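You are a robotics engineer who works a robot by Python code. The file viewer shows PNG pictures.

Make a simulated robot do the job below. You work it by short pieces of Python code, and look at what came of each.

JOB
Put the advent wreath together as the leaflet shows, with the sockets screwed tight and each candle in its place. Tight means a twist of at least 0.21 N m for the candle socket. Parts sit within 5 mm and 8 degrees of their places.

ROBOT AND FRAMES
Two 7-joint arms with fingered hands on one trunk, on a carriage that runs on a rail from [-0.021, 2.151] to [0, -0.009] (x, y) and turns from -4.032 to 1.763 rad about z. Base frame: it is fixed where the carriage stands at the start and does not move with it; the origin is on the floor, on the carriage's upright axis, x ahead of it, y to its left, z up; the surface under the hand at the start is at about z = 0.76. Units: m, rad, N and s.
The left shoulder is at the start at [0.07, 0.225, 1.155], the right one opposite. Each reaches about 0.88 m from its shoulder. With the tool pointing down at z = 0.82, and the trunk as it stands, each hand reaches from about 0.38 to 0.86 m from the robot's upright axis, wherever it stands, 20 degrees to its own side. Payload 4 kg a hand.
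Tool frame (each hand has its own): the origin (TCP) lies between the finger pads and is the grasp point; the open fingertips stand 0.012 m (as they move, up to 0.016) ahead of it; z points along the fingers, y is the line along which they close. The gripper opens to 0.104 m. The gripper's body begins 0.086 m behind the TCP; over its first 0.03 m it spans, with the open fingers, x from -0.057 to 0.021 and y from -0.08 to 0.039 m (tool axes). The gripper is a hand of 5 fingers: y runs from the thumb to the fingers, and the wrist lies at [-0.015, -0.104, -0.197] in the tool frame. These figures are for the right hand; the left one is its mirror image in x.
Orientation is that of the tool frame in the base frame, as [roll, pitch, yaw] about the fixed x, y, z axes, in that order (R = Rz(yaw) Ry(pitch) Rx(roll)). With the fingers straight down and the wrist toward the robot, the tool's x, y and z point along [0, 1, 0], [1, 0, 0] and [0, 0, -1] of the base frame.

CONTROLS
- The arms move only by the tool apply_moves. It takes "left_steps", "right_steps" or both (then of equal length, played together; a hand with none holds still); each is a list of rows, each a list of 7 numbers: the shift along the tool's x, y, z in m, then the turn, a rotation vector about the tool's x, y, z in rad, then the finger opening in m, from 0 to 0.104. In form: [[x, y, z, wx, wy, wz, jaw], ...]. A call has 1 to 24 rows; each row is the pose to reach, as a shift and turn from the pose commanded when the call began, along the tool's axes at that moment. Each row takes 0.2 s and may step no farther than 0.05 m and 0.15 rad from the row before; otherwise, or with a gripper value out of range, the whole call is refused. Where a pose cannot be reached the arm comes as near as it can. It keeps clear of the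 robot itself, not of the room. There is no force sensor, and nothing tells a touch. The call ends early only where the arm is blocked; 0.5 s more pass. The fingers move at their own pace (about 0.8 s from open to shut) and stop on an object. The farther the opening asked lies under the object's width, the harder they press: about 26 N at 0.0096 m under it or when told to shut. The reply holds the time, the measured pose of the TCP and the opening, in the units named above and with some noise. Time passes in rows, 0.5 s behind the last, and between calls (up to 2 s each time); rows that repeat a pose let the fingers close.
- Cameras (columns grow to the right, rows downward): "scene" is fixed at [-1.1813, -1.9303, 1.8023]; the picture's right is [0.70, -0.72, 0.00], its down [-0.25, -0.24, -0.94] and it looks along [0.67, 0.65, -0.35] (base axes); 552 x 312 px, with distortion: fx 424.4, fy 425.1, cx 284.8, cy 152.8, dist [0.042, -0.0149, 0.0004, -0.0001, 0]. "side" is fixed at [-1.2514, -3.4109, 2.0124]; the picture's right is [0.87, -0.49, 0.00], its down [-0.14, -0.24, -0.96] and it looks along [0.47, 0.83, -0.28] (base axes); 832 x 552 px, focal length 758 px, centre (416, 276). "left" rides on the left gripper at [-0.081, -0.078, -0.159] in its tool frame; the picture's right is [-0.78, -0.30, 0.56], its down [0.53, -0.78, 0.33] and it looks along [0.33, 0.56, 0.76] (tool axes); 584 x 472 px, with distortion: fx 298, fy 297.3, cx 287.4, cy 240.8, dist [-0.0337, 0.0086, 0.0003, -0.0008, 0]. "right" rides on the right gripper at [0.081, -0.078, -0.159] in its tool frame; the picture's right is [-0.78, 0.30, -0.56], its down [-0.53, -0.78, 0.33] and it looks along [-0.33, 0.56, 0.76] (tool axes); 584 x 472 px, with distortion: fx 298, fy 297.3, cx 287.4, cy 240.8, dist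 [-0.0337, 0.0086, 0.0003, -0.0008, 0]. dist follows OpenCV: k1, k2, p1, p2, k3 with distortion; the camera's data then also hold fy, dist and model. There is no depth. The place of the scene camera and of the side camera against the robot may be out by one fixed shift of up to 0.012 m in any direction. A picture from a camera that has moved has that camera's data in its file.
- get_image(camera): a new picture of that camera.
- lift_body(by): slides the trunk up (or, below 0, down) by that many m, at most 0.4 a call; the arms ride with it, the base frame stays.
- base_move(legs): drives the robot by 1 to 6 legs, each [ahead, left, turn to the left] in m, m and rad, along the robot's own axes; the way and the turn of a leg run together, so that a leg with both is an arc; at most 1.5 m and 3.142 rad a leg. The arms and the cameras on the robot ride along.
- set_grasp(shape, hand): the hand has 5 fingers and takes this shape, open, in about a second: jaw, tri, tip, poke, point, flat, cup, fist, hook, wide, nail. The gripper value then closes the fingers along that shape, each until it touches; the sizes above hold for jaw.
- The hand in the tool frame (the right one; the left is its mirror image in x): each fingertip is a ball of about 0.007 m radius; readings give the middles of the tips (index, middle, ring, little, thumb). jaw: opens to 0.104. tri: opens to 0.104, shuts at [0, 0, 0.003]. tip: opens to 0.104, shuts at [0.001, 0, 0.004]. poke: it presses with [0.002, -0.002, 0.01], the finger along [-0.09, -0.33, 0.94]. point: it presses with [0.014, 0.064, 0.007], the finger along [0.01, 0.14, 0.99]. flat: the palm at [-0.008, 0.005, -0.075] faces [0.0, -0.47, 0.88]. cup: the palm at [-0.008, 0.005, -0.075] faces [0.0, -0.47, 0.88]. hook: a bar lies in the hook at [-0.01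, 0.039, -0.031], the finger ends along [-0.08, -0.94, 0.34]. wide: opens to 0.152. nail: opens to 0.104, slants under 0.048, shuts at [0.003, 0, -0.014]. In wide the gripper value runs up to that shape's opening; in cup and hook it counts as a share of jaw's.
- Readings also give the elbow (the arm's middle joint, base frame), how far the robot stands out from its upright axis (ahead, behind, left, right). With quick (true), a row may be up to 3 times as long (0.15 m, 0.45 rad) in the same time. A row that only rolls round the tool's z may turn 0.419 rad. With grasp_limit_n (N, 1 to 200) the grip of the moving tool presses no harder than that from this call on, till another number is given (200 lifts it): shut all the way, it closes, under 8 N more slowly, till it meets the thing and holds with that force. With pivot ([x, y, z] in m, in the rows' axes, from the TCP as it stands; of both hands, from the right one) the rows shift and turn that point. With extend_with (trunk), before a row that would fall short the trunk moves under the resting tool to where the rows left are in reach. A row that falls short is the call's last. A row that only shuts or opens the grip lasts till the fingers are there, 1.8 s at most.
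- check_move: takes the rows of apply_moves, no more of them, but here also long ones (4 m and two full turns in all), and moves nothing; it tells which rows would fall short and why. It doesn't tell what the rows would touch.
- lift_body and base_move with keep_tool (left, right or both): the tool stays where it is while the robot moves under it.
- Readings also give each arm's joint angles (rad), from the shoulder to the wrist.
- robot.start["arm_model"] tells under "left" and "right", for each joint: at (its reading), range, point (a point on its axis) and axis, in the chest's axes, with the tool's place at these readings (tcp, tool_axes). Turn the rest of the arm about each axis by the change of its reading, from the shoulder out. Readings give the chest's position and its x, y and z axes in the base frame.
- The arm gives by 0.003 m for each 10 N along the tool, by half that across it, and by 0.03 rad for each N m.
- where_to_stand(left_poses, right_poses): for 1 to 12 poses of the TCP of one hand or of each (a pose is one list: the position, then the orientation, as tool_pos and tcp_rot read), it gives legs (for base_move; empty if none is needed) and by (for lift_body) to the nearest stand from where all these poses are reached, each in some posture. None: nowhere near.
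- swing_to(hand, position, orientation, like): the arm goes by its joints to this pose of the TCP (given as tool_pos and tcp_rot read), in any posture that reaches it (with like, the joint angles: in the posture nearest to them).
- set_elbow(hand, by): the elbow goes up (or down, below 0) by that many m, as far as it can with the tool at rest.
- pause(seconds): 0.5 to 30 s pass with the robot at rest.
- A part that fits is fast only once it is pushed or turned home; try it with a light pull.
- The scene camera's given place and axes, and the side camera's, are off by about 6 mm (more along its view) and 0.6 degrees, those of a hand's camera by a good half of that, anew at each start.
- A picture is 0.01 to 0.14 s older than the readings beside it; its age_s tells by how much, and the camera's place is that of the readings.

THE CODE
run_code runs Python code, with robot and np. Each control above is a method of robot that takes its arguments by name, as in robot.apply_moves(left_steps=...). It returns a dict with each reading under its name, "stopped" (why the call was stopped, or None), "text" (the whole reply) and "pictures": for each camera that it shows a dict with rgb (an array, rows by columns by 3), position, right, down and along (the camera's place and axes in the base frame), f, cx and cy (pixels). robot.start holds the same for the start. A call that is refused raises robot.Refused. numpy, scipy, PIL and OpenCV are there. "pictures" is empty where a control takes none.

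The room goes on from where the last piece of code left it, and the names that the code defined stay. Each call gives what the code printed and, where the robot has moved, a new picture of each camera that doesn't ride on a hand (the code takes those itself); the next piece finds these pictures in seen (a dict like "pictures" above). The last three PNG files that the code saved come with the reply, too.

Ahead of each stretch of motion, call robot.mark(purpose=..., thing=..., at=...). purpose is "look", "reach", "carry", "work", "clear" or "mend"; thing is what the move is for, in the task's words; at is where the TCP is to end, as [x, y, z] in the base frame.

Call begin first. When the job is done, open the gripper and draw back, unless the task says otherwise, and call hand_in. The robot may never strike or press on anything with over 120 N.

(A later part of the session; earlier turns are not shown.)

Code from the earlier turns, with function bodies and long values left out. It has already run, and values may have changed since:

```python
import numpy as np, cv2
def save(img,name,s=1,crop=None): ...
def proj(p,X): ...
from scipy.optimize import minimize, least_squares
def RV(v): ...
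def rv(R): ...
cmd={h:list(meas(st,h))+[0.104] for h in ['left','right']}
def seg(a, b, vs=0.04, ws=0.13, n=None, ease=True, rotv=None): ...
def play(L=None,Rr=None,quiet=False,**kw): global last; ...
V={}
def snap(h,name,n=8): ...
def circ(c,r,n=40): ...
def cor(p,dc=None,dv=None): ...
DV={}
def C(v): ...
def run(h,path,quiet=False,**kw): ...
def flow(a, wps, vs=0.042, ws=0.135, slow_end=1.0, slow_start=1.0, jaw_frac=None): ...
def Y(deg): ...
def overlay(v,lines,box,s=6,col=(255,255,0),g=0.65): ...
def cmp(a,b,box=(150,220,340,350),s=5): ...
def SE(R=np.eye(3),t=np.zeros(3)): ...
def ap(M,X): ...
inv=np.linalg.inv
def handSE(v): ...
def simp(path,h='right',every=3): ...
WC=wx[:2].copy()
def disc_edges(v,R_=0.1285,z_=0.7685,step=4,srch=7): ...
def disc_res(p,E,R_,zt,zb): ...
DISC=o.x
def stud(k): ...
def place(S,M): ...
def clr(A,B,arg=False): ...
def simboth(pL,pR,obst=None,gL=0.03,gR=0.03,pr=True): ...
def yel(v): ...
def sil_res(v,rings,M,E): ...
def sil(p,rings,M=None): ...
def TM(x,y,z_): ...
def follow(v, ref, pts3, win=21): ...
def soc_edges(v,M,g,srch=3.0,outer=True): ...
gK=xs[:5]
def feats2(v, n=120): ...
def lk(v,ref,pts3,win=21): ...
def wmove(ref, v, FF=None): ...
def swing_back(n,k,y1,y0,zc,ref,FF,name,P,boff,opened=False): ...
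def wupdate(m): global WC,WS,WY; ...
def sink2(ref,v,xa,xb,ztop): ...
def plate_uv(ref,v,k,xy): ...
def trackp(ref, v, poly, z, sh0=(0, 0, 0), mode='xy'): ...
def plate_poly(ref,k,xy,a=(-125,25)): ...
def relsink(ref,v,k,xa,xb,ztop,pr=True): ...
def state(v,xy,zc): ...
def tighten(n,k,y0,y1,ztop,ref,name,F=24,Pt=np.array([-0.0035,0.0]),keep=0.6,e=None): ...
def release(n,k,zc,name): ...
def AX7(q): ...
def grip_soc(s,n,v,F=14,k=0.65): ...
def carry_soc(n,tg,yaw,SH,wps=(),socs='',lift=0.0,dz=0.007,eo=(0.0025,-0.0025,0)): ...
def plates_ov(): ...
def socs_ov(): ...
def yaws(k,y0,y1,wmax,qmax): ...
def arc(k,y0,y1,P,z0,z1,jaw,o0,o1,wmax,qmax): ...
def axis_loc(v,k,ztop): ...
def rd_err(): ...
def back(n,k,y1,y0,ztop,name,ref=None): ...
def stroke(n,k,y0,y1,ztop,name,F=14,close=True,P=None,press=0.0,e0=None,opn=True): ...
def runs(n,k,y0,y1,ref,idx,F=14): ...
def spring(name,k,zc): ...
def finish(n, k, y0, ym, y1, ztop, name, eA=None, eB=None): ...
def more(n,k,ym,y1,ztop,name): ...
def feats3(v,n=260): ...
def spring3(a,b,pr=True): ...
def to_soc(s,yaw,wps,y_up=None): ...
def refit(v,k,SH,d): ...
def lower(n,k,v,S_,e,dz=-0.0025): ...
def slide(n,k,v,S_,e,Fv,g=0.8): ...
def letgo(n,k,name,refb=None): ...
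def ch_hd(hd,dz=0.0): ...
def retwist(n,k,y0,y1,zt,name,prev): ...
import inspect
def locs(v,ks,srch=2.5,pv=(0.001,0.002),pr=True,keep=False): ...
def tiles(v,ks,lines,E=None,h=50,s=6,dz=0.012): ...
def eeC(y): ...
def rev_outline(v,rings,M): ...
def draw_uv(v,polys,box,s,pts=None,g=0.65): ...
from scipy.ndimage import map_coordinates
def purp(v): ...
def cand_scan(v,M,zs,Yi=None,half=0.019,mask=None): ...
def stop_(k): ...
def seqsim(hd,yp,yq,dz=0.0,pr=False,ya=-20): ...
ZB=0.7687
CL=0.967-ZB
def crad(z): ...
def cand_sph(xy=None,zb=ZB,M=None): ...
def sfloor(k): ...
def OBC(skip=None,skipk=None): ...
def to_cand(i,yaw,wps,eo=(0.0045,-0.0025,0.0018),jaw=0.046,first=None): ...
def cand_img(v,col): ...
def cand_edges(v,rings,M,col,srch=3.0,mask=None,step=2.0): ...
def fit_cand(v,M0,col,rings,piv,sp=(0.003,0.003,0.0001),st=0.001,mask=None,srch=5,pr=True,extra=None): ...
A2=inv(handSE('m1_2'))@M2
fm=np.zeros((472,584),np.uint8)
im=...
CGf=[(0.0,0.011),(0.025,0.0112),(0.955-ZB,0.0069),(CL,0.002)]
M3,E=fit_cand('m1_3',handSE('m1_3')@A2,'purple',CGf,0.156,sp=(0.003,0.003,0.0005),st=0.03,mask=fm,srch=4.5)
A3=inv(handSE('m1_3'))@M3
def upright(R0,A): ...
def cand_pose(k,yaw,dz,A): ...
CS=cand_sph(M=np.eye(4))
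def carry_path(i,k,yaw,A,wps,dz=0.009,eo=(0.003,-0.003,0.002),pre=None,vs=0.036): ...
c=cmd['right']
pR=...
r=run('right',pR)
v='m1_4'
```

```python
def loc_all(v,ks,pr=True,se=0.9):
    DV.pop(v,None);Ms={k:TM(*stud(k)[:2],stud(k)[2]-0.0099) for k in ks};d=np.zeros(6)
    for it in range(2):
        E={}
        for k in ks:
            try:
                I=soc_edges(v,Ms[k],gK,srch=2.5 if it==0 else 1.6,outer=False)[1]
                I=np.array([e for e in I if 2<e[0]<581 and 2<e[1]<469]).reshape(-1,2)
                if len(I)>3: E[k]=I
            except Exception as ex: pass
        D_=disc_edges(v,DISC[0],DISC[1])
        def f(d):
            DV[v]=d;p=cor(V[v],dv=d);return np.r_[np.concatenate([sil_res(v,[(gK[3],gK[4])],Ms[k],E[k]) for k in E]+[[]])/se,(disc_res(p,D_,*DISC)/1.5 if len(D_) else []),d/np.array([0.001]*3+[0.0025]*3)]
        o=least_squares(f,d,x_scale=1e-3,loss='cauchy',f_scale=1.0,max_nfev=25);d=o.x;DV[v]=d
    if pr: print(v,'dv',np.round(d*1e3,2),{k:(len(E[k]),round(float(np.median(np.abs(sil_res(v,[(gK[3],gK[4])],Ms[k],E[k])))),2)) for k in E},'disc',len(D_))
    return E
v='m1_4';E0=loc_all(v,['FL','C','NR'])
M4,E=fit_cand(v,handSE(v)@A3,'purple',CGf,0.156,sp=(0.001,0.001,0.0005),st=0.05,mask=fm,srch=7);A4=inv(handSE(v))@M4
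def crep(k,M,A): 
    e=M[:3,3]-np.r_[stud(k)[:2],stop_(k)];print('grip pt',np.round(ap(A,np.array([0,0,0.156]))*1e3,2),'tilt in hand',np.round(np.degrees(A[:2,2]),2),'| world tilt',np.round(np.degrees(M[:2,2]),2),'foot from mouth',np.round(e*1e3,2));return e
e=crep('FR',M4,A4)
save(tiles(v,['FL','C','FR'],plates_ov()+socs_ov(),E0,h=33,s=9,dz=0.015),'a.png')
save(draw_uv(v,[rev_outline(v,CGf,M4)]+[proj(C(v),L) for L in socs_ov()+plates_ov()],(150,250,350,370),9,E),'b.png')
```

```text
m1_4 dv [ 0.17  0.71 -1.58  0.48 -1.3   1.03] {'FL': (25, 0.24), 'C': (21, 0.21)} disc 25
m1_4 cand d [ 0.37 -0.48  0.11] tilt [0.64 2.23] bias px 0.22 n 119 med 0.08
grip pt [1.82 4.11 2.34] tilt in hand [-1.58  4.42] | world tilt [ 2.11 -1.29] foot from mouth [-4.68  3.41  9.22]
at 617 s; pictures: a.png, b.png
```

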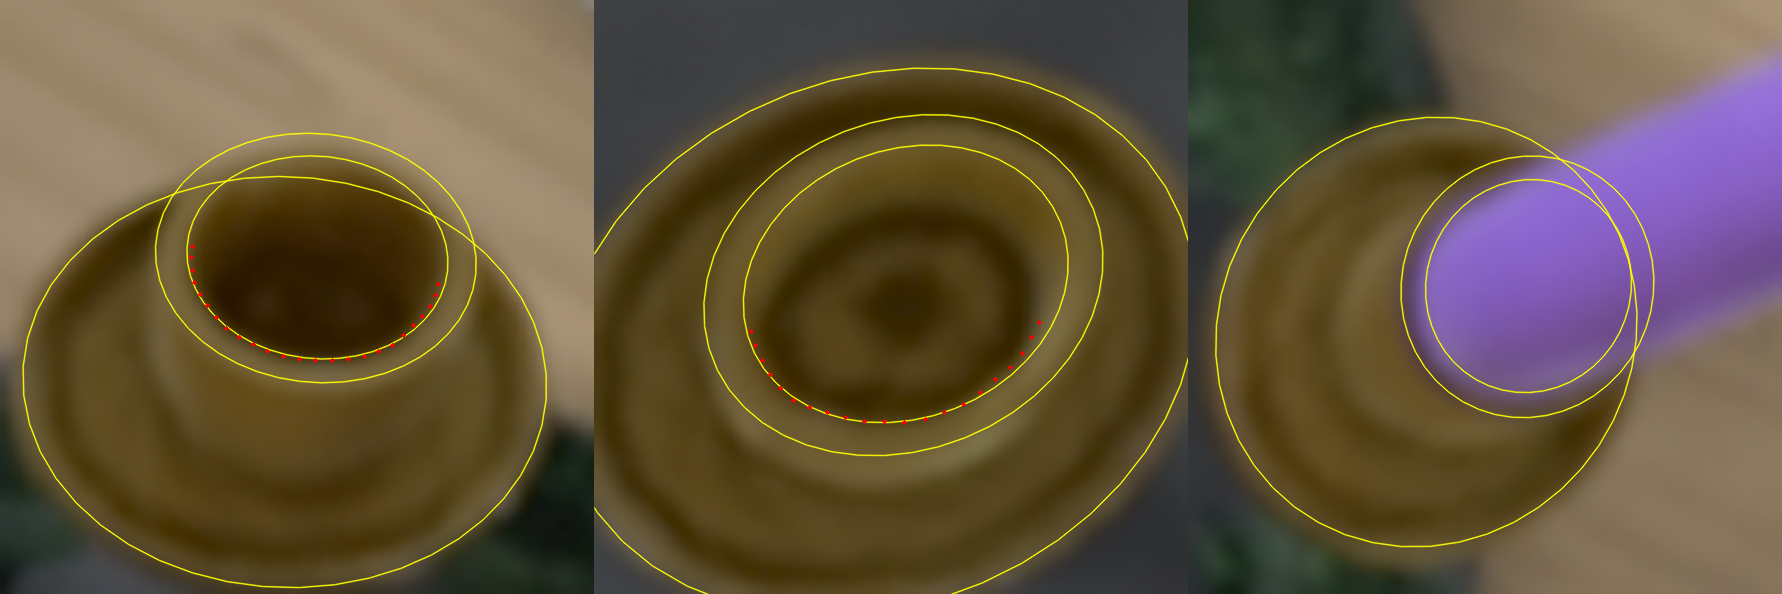

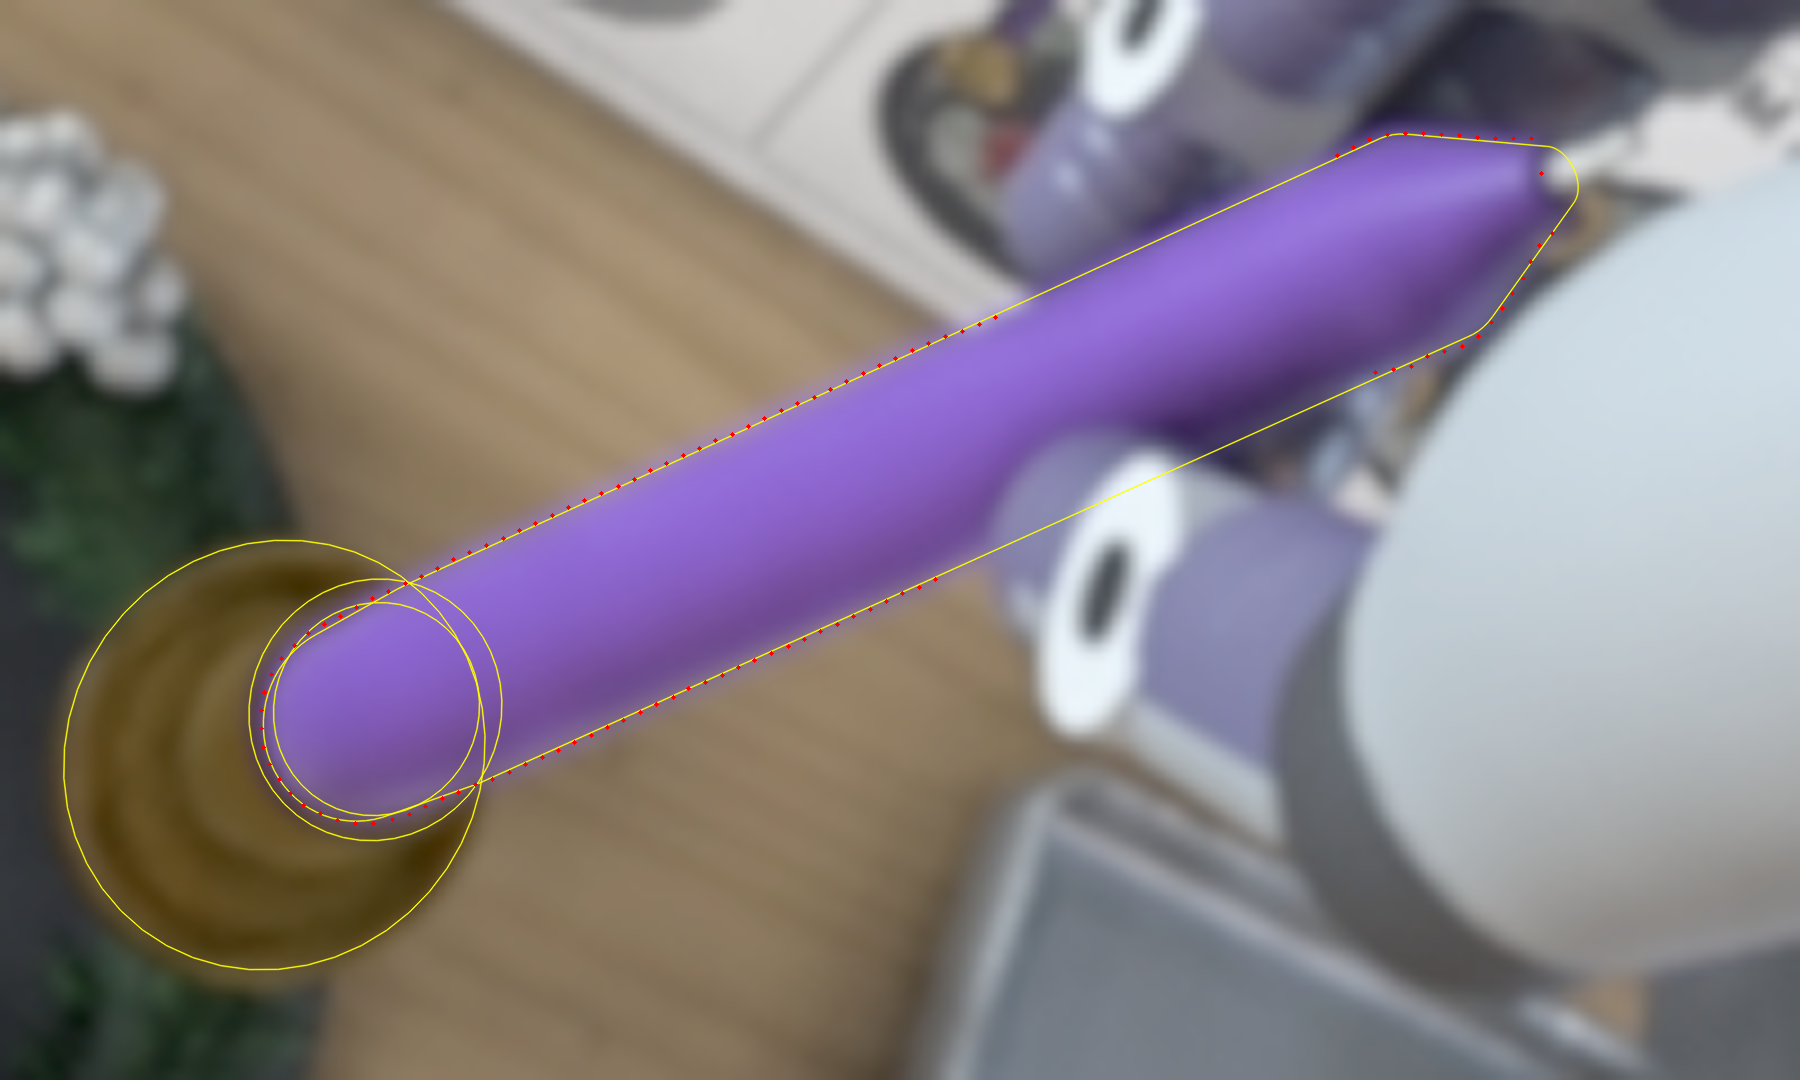

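```python
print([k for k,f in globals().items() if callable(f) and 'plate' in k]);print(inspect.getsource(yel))
def pl_edges(v,k,rings,srch=2.5):
    M=TM(*stud(k)[:2],stud(k)[2]-0.0145);p=C(v);u,idx=sil(p,rings,M);Hh=u[idx];cen=Hh.mean(0);im=V[v]['rgb'].astype(np.float32)+3;out=[]
    Yi=np.log((im[...,0]+im[...,1])/2/im[...,2]);Pi=cand_img(v,'purple')
    Hc=np.vstack([Hh,Hh[:1]]);L=np.r_[0,np.cumsum(np.linalg.norm(np.diff(Hc,axis=0),axis=1))];g=lambda s:np.array([np.interp(s%L[-1],L,Hc[:,j]) for j in (0,1)])
    S_=cv2.GaussianBlur(im,(0,0),0.5);Yl=(S_[...,0]+S_[...,1])/2-1.35*S_[...,2]
    for s in np.arange(0,L[-1],2.5):
        q=g(s);t=g(s+1.5)-g(s-1.5);n=np.array([t[1],-t[0]]);n/=np.linalg.norm(n);n*=np.sign(n@(q-cen))
        if not(9<q[0]<575 and 9<q[1]<463): continue
        ss=np.arange(-srch-2.5,srch+2.51,0.25);pts=(q+ss[:,None]*n).T[::-1];y=map_coordinates(Yl,pts,order=1);yi=map_coordinates(Yi,pts,order=1)
        if yi[:8].mean()<0.6 or map_coordinates(Pi,pts,order=1).max()>0.12: continue
        gr=-np.gradient(np.convolve(np.r_[[y[0]]*2,y,[y[-1]]*2],np.ones(5)/5,'valid'));j=8+np.argmax(gr[8:-8])
        if y[max(0,j-9):j-5].mean()-y[j+6:j+10].mean()<9 or yi[j+6:j+10].mean()>0.55: continue
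        w=np.clip(gr-0.4*gr[j],0,None);w[np.abs(np.arange(len(y))-j)>8]=0;out.append(q+n*((w*ss).sum()/w.sum()))
    return np.array(out).reshape(-1,2)
PR0=[(0.0,0.020),(0.005,0.0268),(0.009,0.0275)]
data=[]
for v_,ks in (('k5_8',['NR','NL','FL']),('k5_10',['NR','NL','FL']),('k5_12',['NR','NL','FL']),('u5b',['FL','C','FR']),('k5_14mb',['FL','C','FR'])):
    keep=DV.get(v_);locs(v_,ks,pr=False)
    for k in ['NR','NL','FL','C','FR']:
        try: E=pl_edges(v_,k,PR0,3.0)
        except Exception: continue
        if len(E)>10: data.append((v_,k,E))
def rg(x): return [(0.0,x[0]),(0.005,x[1]),(x[3],x[2])]
o=least_squares(lambda x:np.concatenate([sil_res(v_,rg(x),TM(*stud(k)[:2],stud(k)[2]-0.0145),E) for v_,k,E in data]+[(x-np.array([0.02,0.0268,0.0275,0.009]))/0.002]),[0.02,0.0268,0.0275,0.009],x_scale=1e-3,loss='cauchy',f_scale=0.7,max_nfev=20)
PR=rg(o.x);print(np.round(o.x*1e3,2),[(v_,k,len(E),round(float(np.median(np.abs(sil_res(v_,PR,TM(*stud(k)[:2],stud(k)[2]-0.0145),E)))),2)) for v_,k,E in data])
v='m1_4';EP={k:pl_edges(v,k,PR) for k in ['FL','C','FR']}
def tiles2(v,ks,EP,extra=[],h=33,s=9):
    ims=[]
    for k in ks:
        u=proj(C(v),stud(k)+[0,0,0.008])[0];u=np.clip(u,[h,h],[584-h,472-h]);box=(int(u[0])-h,int(u[1])-h,int(u[0])+h,int(u[1])+h)
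        ims.append(draw_uv(v,[rev_outline(v,PR,TM(*stud(k)[:2],stud(k)[2]-0.0145))]+[proj(C(v),L) for L in socs_ov()]+extra,box,s,EP.get(k)))
    return np.hstack(ims)
save(tiles2(v,['FL','C','FR'],EP,h=40,s=7),'a.png')
```

```text
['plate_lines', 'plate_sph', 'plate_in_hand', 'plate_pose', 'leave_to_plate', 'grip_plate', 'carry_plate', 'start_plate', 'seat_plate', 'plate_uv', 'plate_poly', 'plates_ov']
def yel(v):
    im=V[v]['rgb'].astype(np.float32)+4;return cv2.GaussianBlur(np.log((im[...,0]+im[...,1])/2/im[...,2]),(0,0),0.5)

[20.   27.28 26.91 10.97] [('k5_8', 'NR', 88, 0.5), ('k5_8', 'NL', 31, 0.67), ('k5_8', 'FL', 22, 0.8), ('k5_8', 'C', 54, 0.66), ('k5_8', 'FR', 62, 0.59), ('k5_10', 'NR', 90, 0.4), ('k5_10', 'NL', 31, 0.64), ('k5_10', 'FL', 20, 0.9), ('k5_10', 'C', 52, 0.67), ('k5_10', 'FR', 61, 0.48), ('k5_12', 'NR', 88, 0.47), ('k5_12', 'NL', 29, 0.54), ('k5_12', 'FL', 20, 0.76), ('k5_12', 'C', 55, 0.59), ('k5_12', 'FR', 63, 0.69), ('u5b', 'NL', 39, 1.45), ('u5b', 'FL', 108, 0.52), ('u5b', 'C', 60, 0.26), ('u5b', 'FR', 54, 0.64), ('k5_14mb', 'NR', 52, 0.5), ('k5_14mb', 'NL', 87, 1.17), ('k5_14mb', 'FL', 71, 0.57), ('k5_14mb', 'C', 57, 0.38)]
at 617 s; pictures: a.png
```

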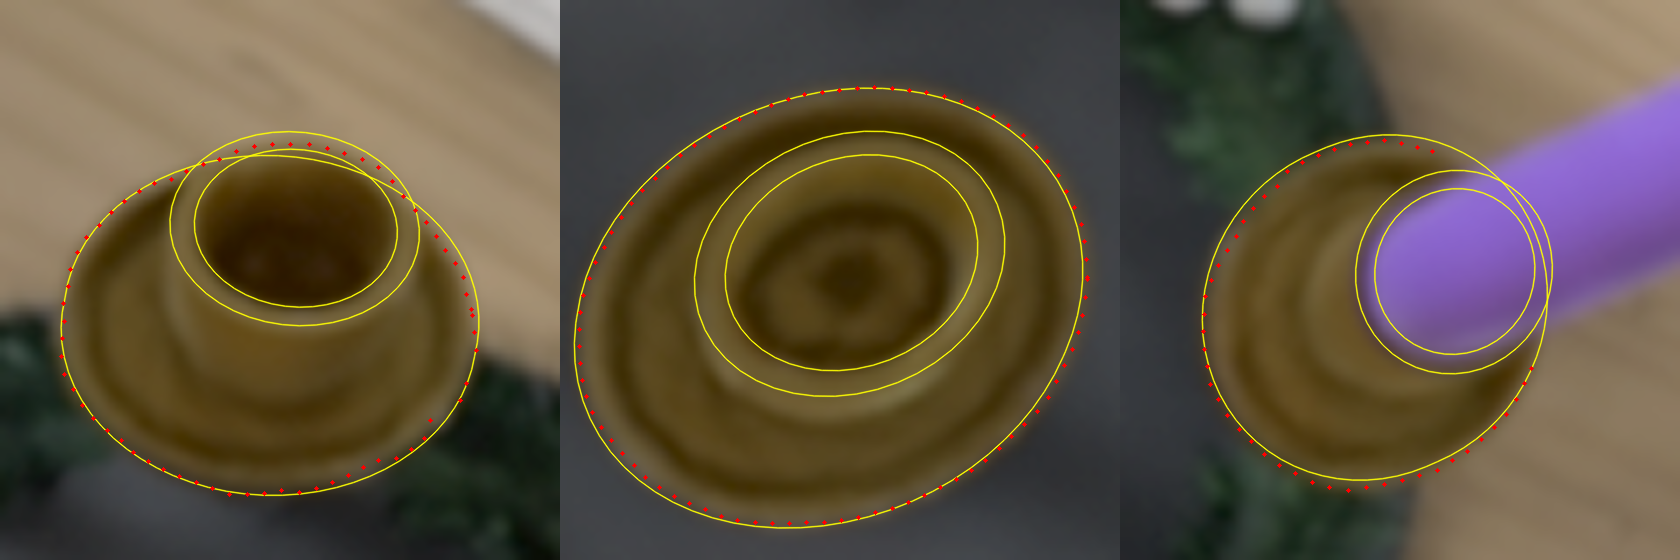

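```python
def loc_w(v,ks,kp,tg=None,pr=True):
    DV.pop(v,None);Ms={k:TM(*stud(k)[:2],stud(k)[2]-0.0099) for k in ks};Mp={k:TM(*stud(k)[:2],stud(k)[2]-0.0145) for k in kp};d=np.zeros(6)
    for it in range(2):
        E={};EP={}
        for k in ks:
            try:
                I=soc_edges(v,Ms[k],gK,srch=3.0 if it==0 else 1.6,outer=False)[1];I=np.array([e for e in I if 2<e[0]<581 and 2<e[1]<469]).reshape(-1,2)
                if len(I)>3: E[k]=I
            except Exception as ex: pass
        for k in kp:
            try:
                I=pl_edges(v,k,PR,3.5 if it==0 else 2.0)
                if len(I)>8: EP[k]=I
            except Exception as ex: pass
        def f(d):
            DV[v]=d;return np.concatenate([sil_res(v,[(gK[3],gK[4])],Ms[k],E[k])/1.0 for k in E]+[sil_res(v,PR,Mp[k],EP[k])/(1.0 if k==tg else 2.2) for k in EP]+[d/np.array([0.001]*3+[0.003]*3)])
        o=least_squares(f,d,x_scale=1e-3,loss='cauchy',f_scale=1.0,max_nfev=25);d=o.x;DV[v]=d
    if pr: print(v,'dv',np.round(d*1e3,2),{k:(len(E[k]),round(float(np.median(np.abs(sil_res(v,[(gK[3],gK[4])],Ms[k],E[k])))),2)) for k in E},'plates',{k:(len(EP[k]),round(float(np.median(np.abs(sil_res(v,PR,Mp[k],EP[k])))),2)) for k in EP})
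    return E,EP
v='m1_4';E0,EP=loc_w(v,['FL','C'],['FL','C','FR','NR'],'FR');M4=handSE(v)@A4;e=crep('FR',M4,A4)
def align(k,v,A,dz,tilt=1.0,g=1.0):
    # pose that stands the candle upright with its foot dz over the mouth, as a correction to the commanded pose
    Hn=handSE(v);c=cmd['right'];Ru=upright(Hn[:3,:3],A);dR=RV(tilt*rv(Ru@Hn[:3,:3].T));R1=dR@Hn[:3,:3];foot=ap(Hn,A[:3,3]);tg=np.r_[foot[:2]+g*(stud(k)[:2]-foot[:2]),stop_(k)+dz];p1=tg-R1@A[:3,3]
    return [c[0]+p1-Hn[:3,3],dR@c[1],0.0]
c=cmd['right'];g1=align('FR',v,A4,0.003);print(np.round((g1[0]-c[0])*1e3,1),np.degrees(rv(g1[1]@c[1].T)))
r=play(Rr=seg(c,g1,n=3));v='m1_5';snap('right',v,14);print(r['right_fingertips'])
E0,EP=loc_w(v,['FL','C'],['FL','C','FR','NR'],'FR')
M5,E=fit_cand(v,handSE(v)@A4,'purple',CGf,0.156,sp=(0.001,0.001,0.0005),st=0.05,mask=fm,srch=5);A5=inv(handSE(v))@M5;e=crep('FR',M5,A5)
def footpic(v,k,M,EP=None,h=42,s=10):
    u=proj(C(v),np.r_[stud(k)[:2],stop_(k)])[0];box=(int(u[0])-h,int(u[1])-h,int(u[0])+h,int(u[1])+h)
    return np.hstack([overlay(v,[],box,s),draw_uv(v,[rev_outline(v,CGf,M),rev_outline(v,PR,TM(*stud(k)[:2],stud(k)[2]-0.0145))]+[proj(C(v),L) for L in socs_ov()],box,s,EP.get(k) if EP else None)])
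save(footpic(v,'FR',M5,EP),'b.png')
```

```text
m1_4 dv [-0.73  1.09 -1.21  2.23 -0.55  0.92] {'FL': (25, 0.25), 'C': (19, 0.34)} plates {'FL': (67, 0.52), 'C': (86, 0.39), 'FR': (46, 0.52), 'NR': (47, 0.51)}
grip pt [1.82 4.11 2.34] tilt in hand [-1.58  4.42] | world tilt [ 2.01 -1.28] foot from mouth [-4.41  3.8   8.45]
[-1.1 -0.3 -5.4] [-1.2775 -2.0149 -0.    ]
right pos [ 0.5584 -0.5143  1.0348] err mm [ 3.5 -3.5  3.9] rot err [-0.    -0.003  0.004] gap 0.0056 q [1.316, 1.314, -1.288, 1.604, 1.325, -0.904, 0.23]
[[0.009, 0.0134, 0.0043], [-0.0091, 0.004, 0.003], [-0.0258, -0.0058, -0.0661], [-0.0376, -0.0049, -0.0709], [0.0009, -0.0101, 0.0021]]
m1_5 dv [-0.15  1.16 -0.71  0.65  0.12  0.15] {'FL': (25, 0.27), 'C': (18, 0.25)} plates {'FL': (66, 0.59), 'C': (90, 0.3), 'FR': (48, 0.72), 'NR': (42, 0.49)}
m1_5 cand d [ 0.09 -0.02  0.01] tilt [0.03 0.14] bias px 0.19 n 119 med 0.09
grip pt [1.79 4.19 2.33] tilt in hand [-1.63  4.55] | world tilt [0.17 0.12] foot from mouth [-1.33 -0.91  4.13]
at 618 s; pictures: scene, side, b.png
```

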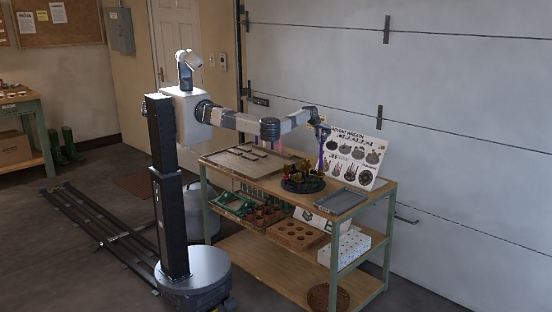

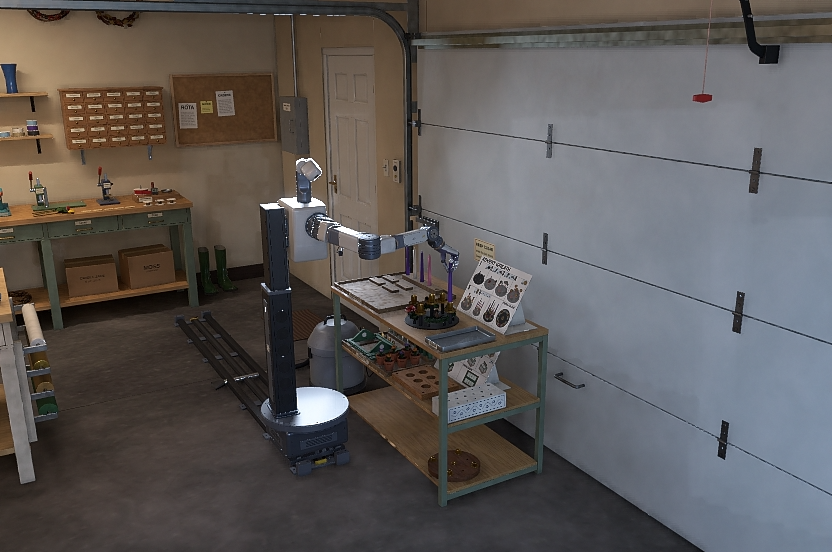

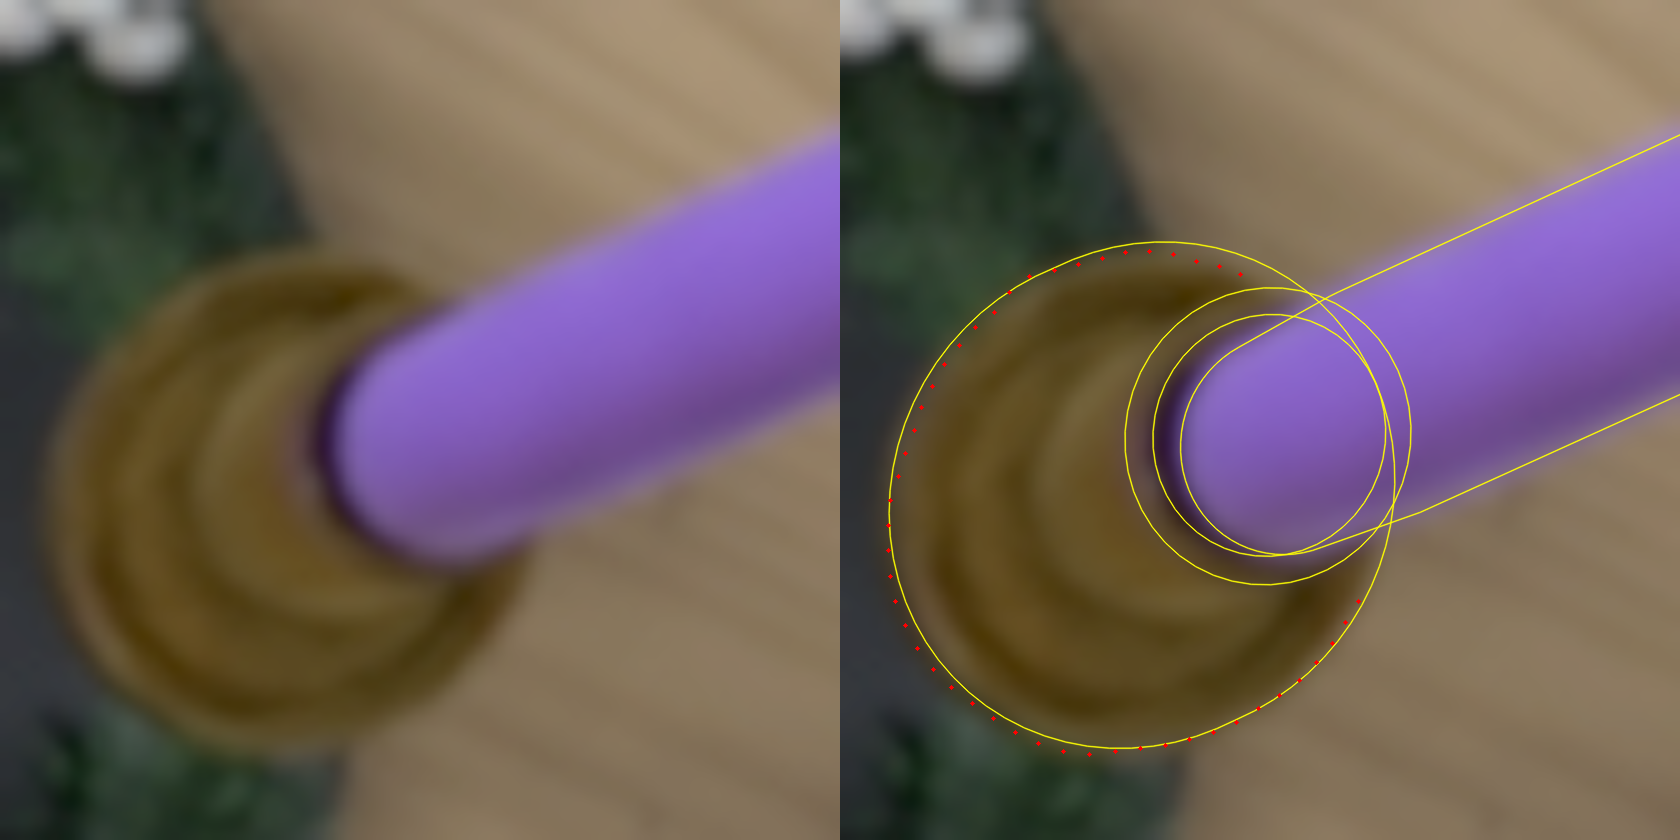

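```python
c=cmd['right'];g1=align('FR',v,A5,0.001,tilt=0.0,g=0.9);g2=[g1[0]+[0,0,-0.013],g1[1],0.0]
efree=handSE(v)[:3,3]-c[0];print('free err',np.round(efree*1e3,1))
Fv=sum(feats2(v),[]);r=play(Rr=[g1]+seg(g1,g2,n=3,ease=False));w='m1_6';snap('right',w,14);print(r['right_fingertips'])
follow(w,v,Fv);print('err',np.round((handSE(w)[:3,3]-cmd['right'][0])*1e3,1));e=crep('FR',handSE(w)@A5,A5)
save(cmp(v,w,(150,240,350,370),4),'c.png');save(footpic(w,'FR',handSE(w)@A5),'b.png')
```

```text
free err [ 2.9 -2.7  2.3]
right pos [ 0.5608 -0.5141  1.016 ] err mm [ 4.7 -4.1  1.3] rot err [ 0.001 -0.001  0.006] gap 0.006 q [1.283, 1.306, -1.299, 1.595, 1.309, -0.864, 0.239]
[[0.009, 0.0134, 0.0043], [-0.0091, 0.004, 0.003], [-0.0258, -0.0058, -0.0661], [-0.0376, -0.0049, -0.0709], [0.0009, -0.0101, 0.0021]]
m1_6 n 96 d [-1.04 -0.19  1.02 -0.63 -1.27 -2.33] med res 0.11
err [ 4.  -2.6  0.3]
grip pt [1.79 4.19 2.33] tilt in hand [-1.63  4.55] | world tilt [0.27 0.16] foot from mouth [  0.72  -0.09 -14.05]
at 619 s; pictures: scene, side, c.png, b.png
```

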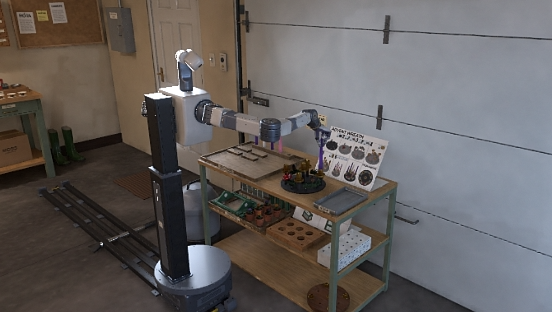

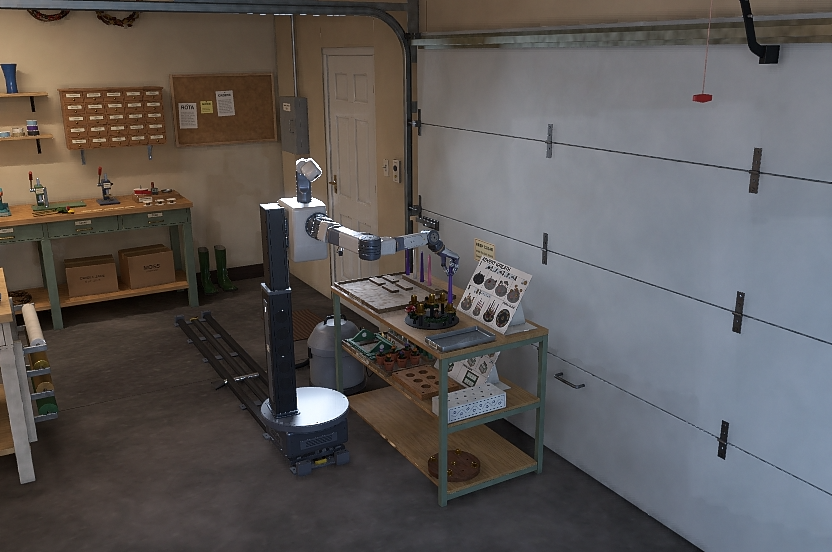

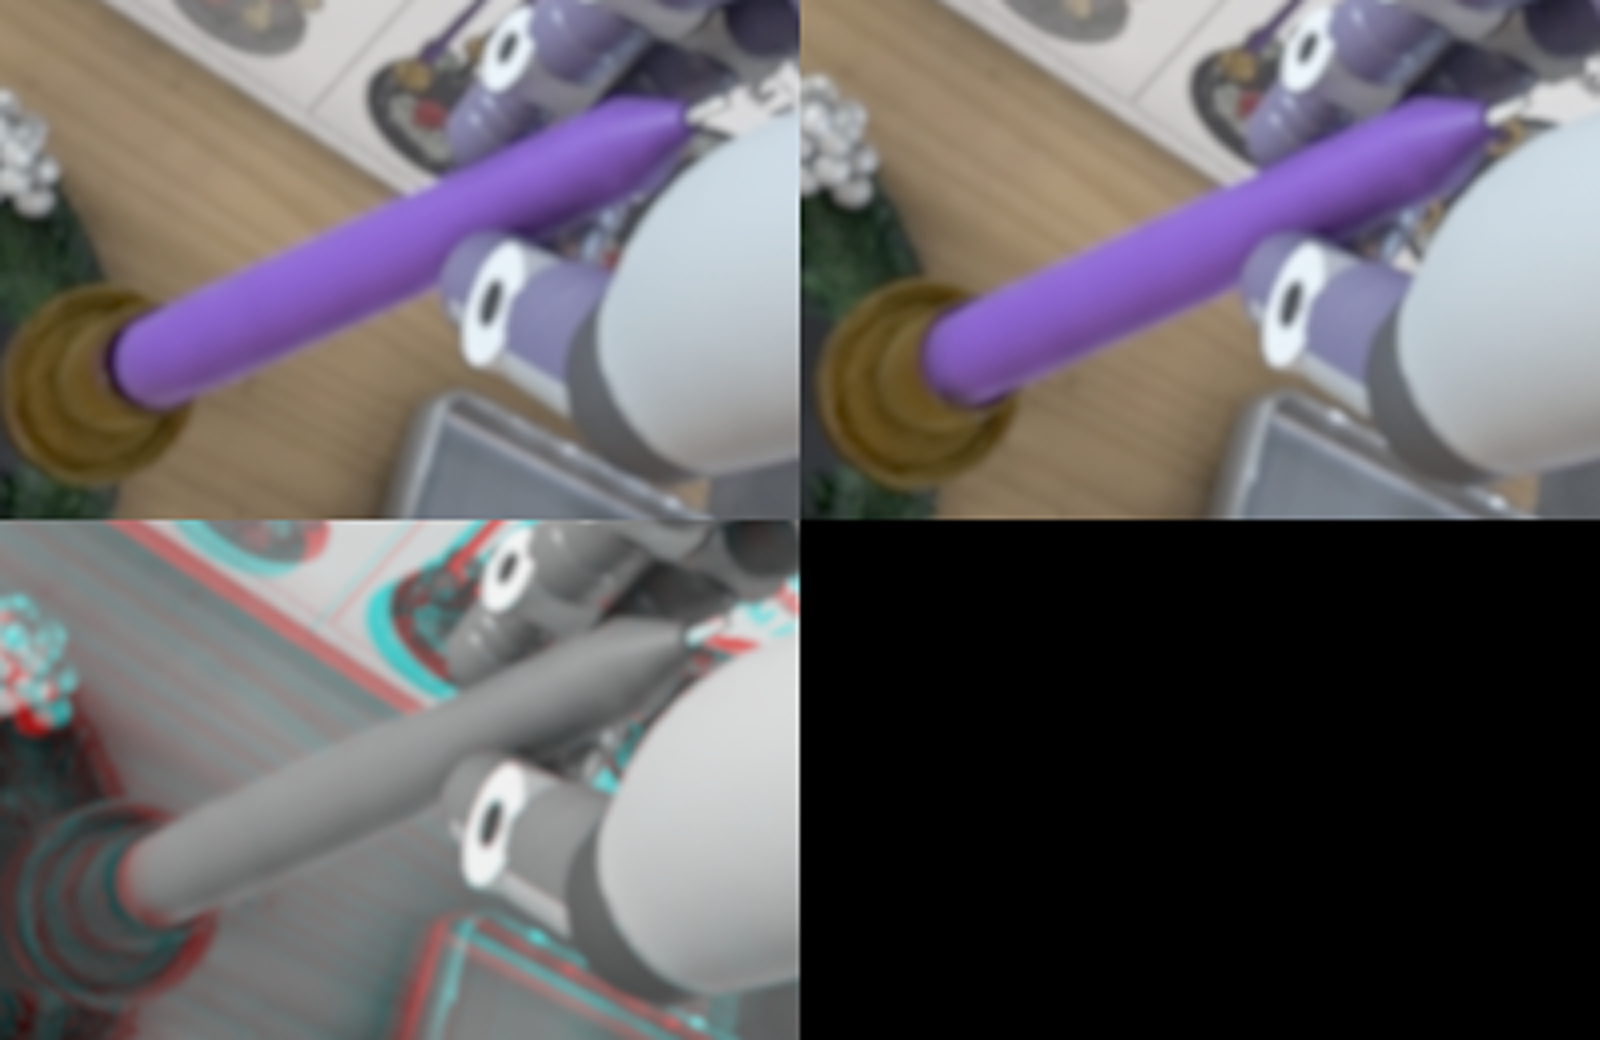

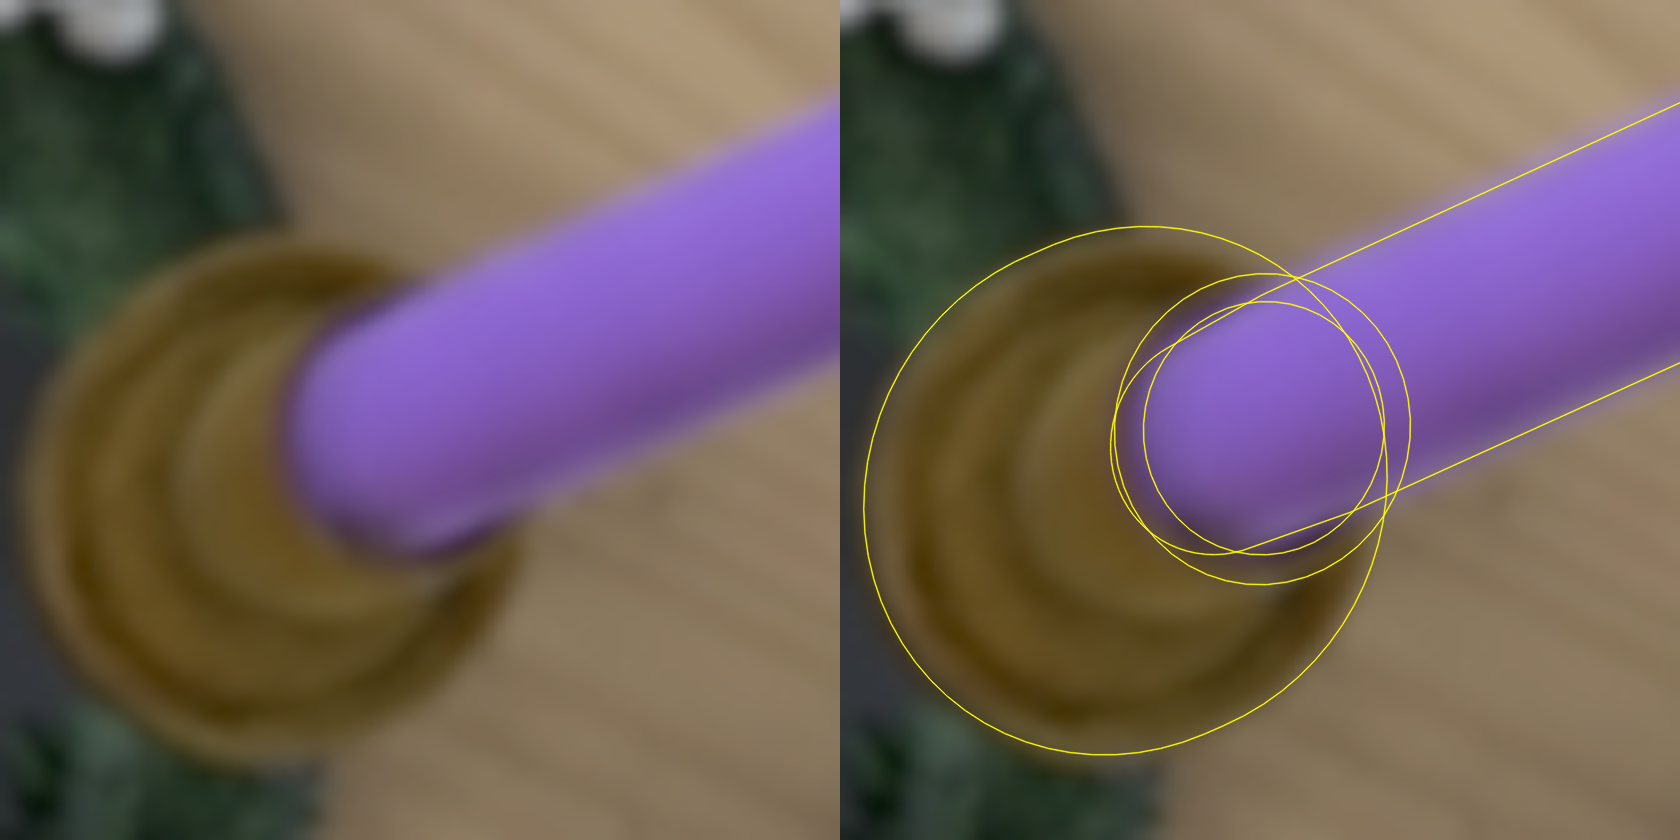

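```python
robot.mark(purpose='work',thing='press the purple candle home in the far-right socket',at=[0.561,-0.514,1.006])
c=cmd['right'];g2=[c[0]+[-0.0004,0,-0.013],c[1],0.0]
r=play(Rr=seg(c,g2,n=4,ease=False));w='m1_7';snap('right',w,14);print(r['right_fingertips'])
follow(w,v,Fv);print('err',np.round((handSE(w)[:3,3]-cmd['right'][0])*1e3,1));e=crep('FR',handSE(w)@A5,A5)
save(cmp('m1_6',w,(150,240,350,370),4),'c.png')
```

```text
right pos [ 0.5602 -0.5132  1.0048] err mm [ 4.5 -3.2  3.1] rot err [-0.    -0.004  0.004] gap 0.0061 q [1.26, 1.306, -1.306, 1.593, 1.297, -0.834, 0.248]
[[0.009, 0.0134, 0.0043], [-0.0091, 0.004, 0.003], [-0.0258, -0.0058, -0.0661], [-0.0376, -0.0049, -0.0709], [0.0009, -0.0101, 0.0021]]
m1_7 n 92 d [ 0.17 -1.67  0.84 -2.37 -3.69 -1.3 ] med res 0.14
err [ 4.3 -2.4  2.8]
grip pt [1.79 4.19 2.33] tilt in hand [-1.63  4.55] | world tilt [0.21 0.21] foot from mouth [  0.76  -0.   -24.47]
at 620 s; pictures: scene, side, c.png
```

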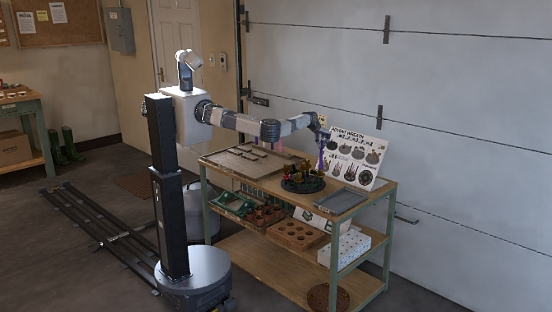

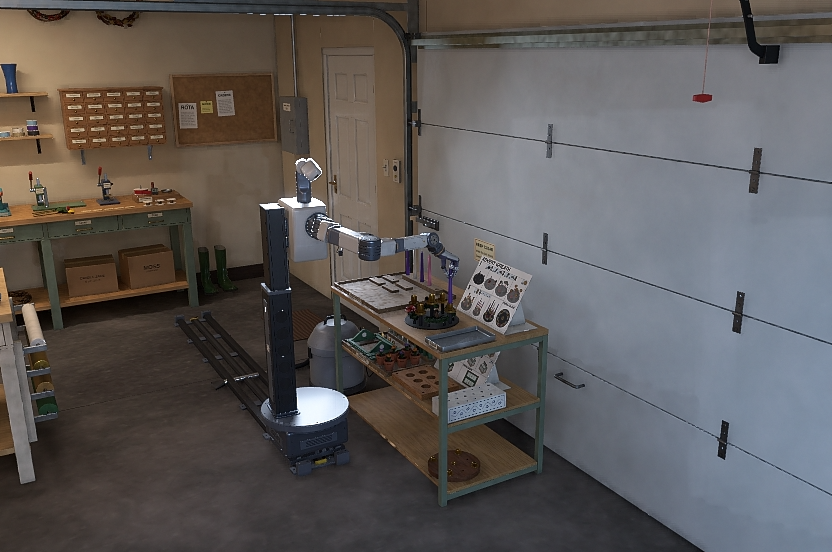

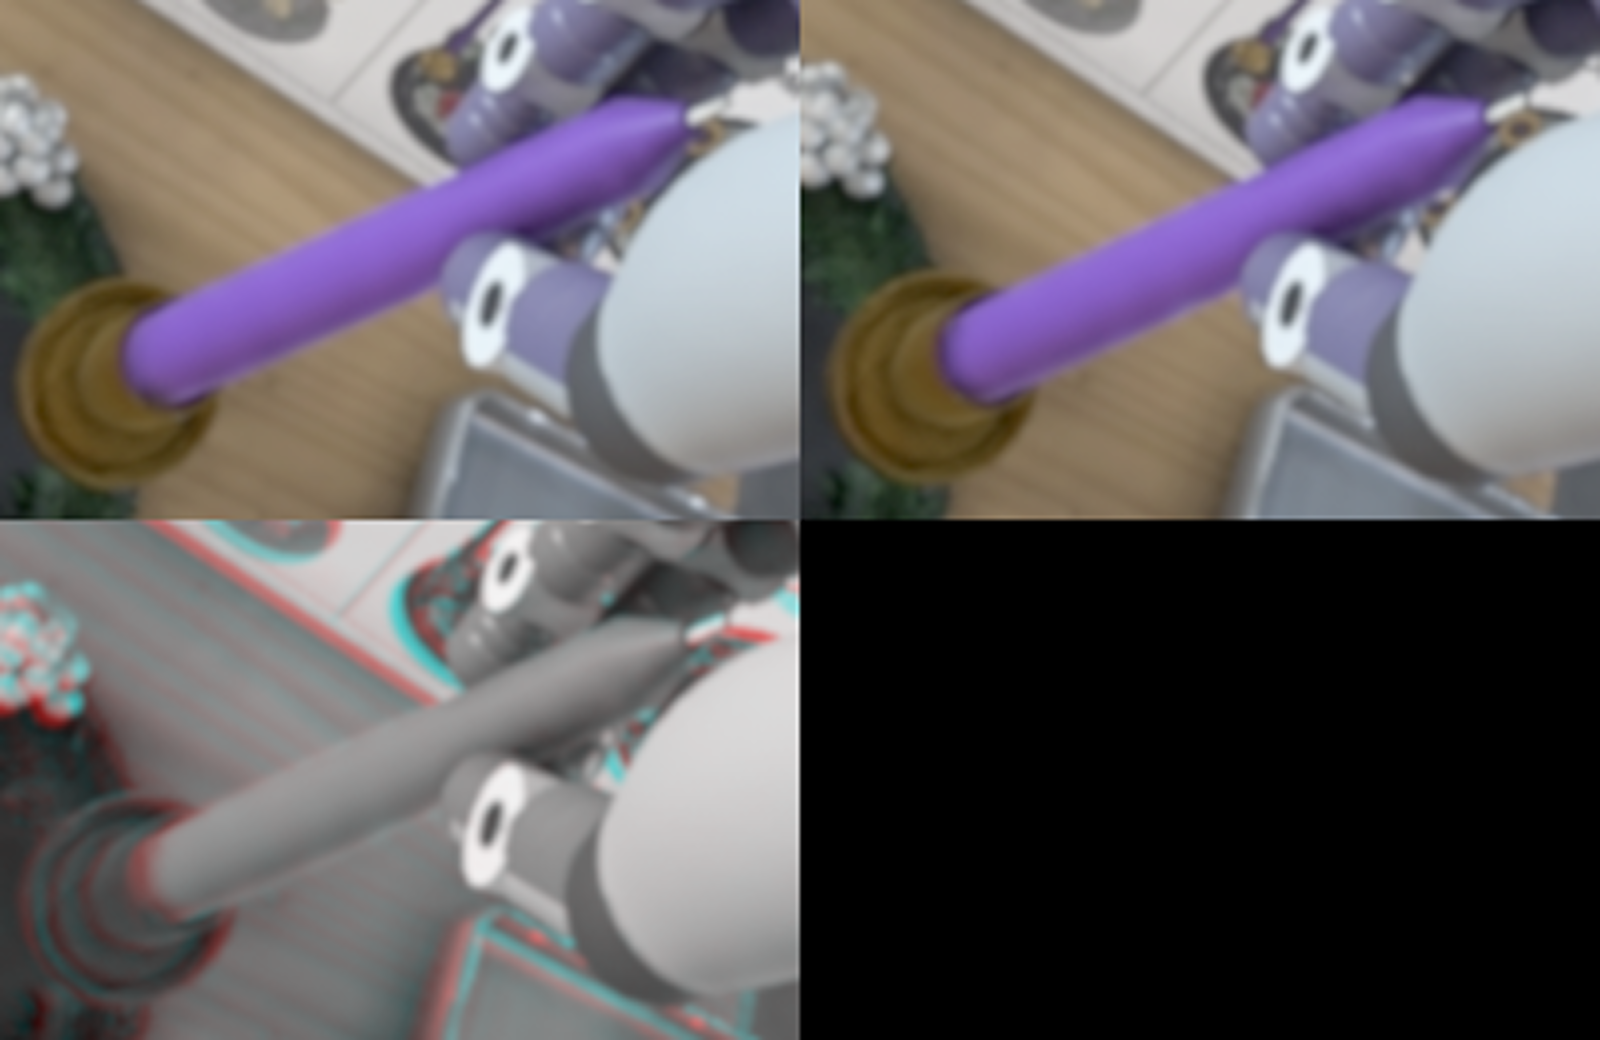

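```python
c=cmd['right'];g2=[c[0]+[-0.0004,0,-0.005],c[1],0.0]
r=play(Rr=seg(c,g2,n=2,ease=False));w='m1_8';snap('right',w,14);print(r['right_fingertips'])
follow(w,v,Fv);print('err',np.round((handSE(w)[:3,3]-cmd['right'][0])*1e3,1));e=crep('FR',handSE(w)@A5,A5)
save(cmp('m1_7',w,(150,240,350,370),4),'c.png')
```

```text
right pos [ 0.5586 -0.5112  1.0041] err mm [ 3.3 -1.2  7.4] rot err [-0.001 -0.009  0.003] gap 0.0059 q [1.255, 1.306, -1.306, 1.599, 1.288, -0.827, 0.257]
[[0.0089, 0.0119, 0.0038], [-0.0091, 0.004, 0.003], [-0.0258, -0.0058, -0.0661], [-0.0376, -0.0049, -0.0709], [0.0003, -0.0108, 0.0023]]
m1_8 n 86 d [-0.31 -2.4   1.2  -4.95 -2.64 -2.64] med res 0.18
err [ 4.2 -1.   7.3]
grip pt [1.79 4.19 2.33] tilt in hand [-1.63  4.55] | world tilt [-0.04  0.27] foot from mouth [  1.03   1.19 -25.03]
at 621 s; pictures: scene, side, c.png
```

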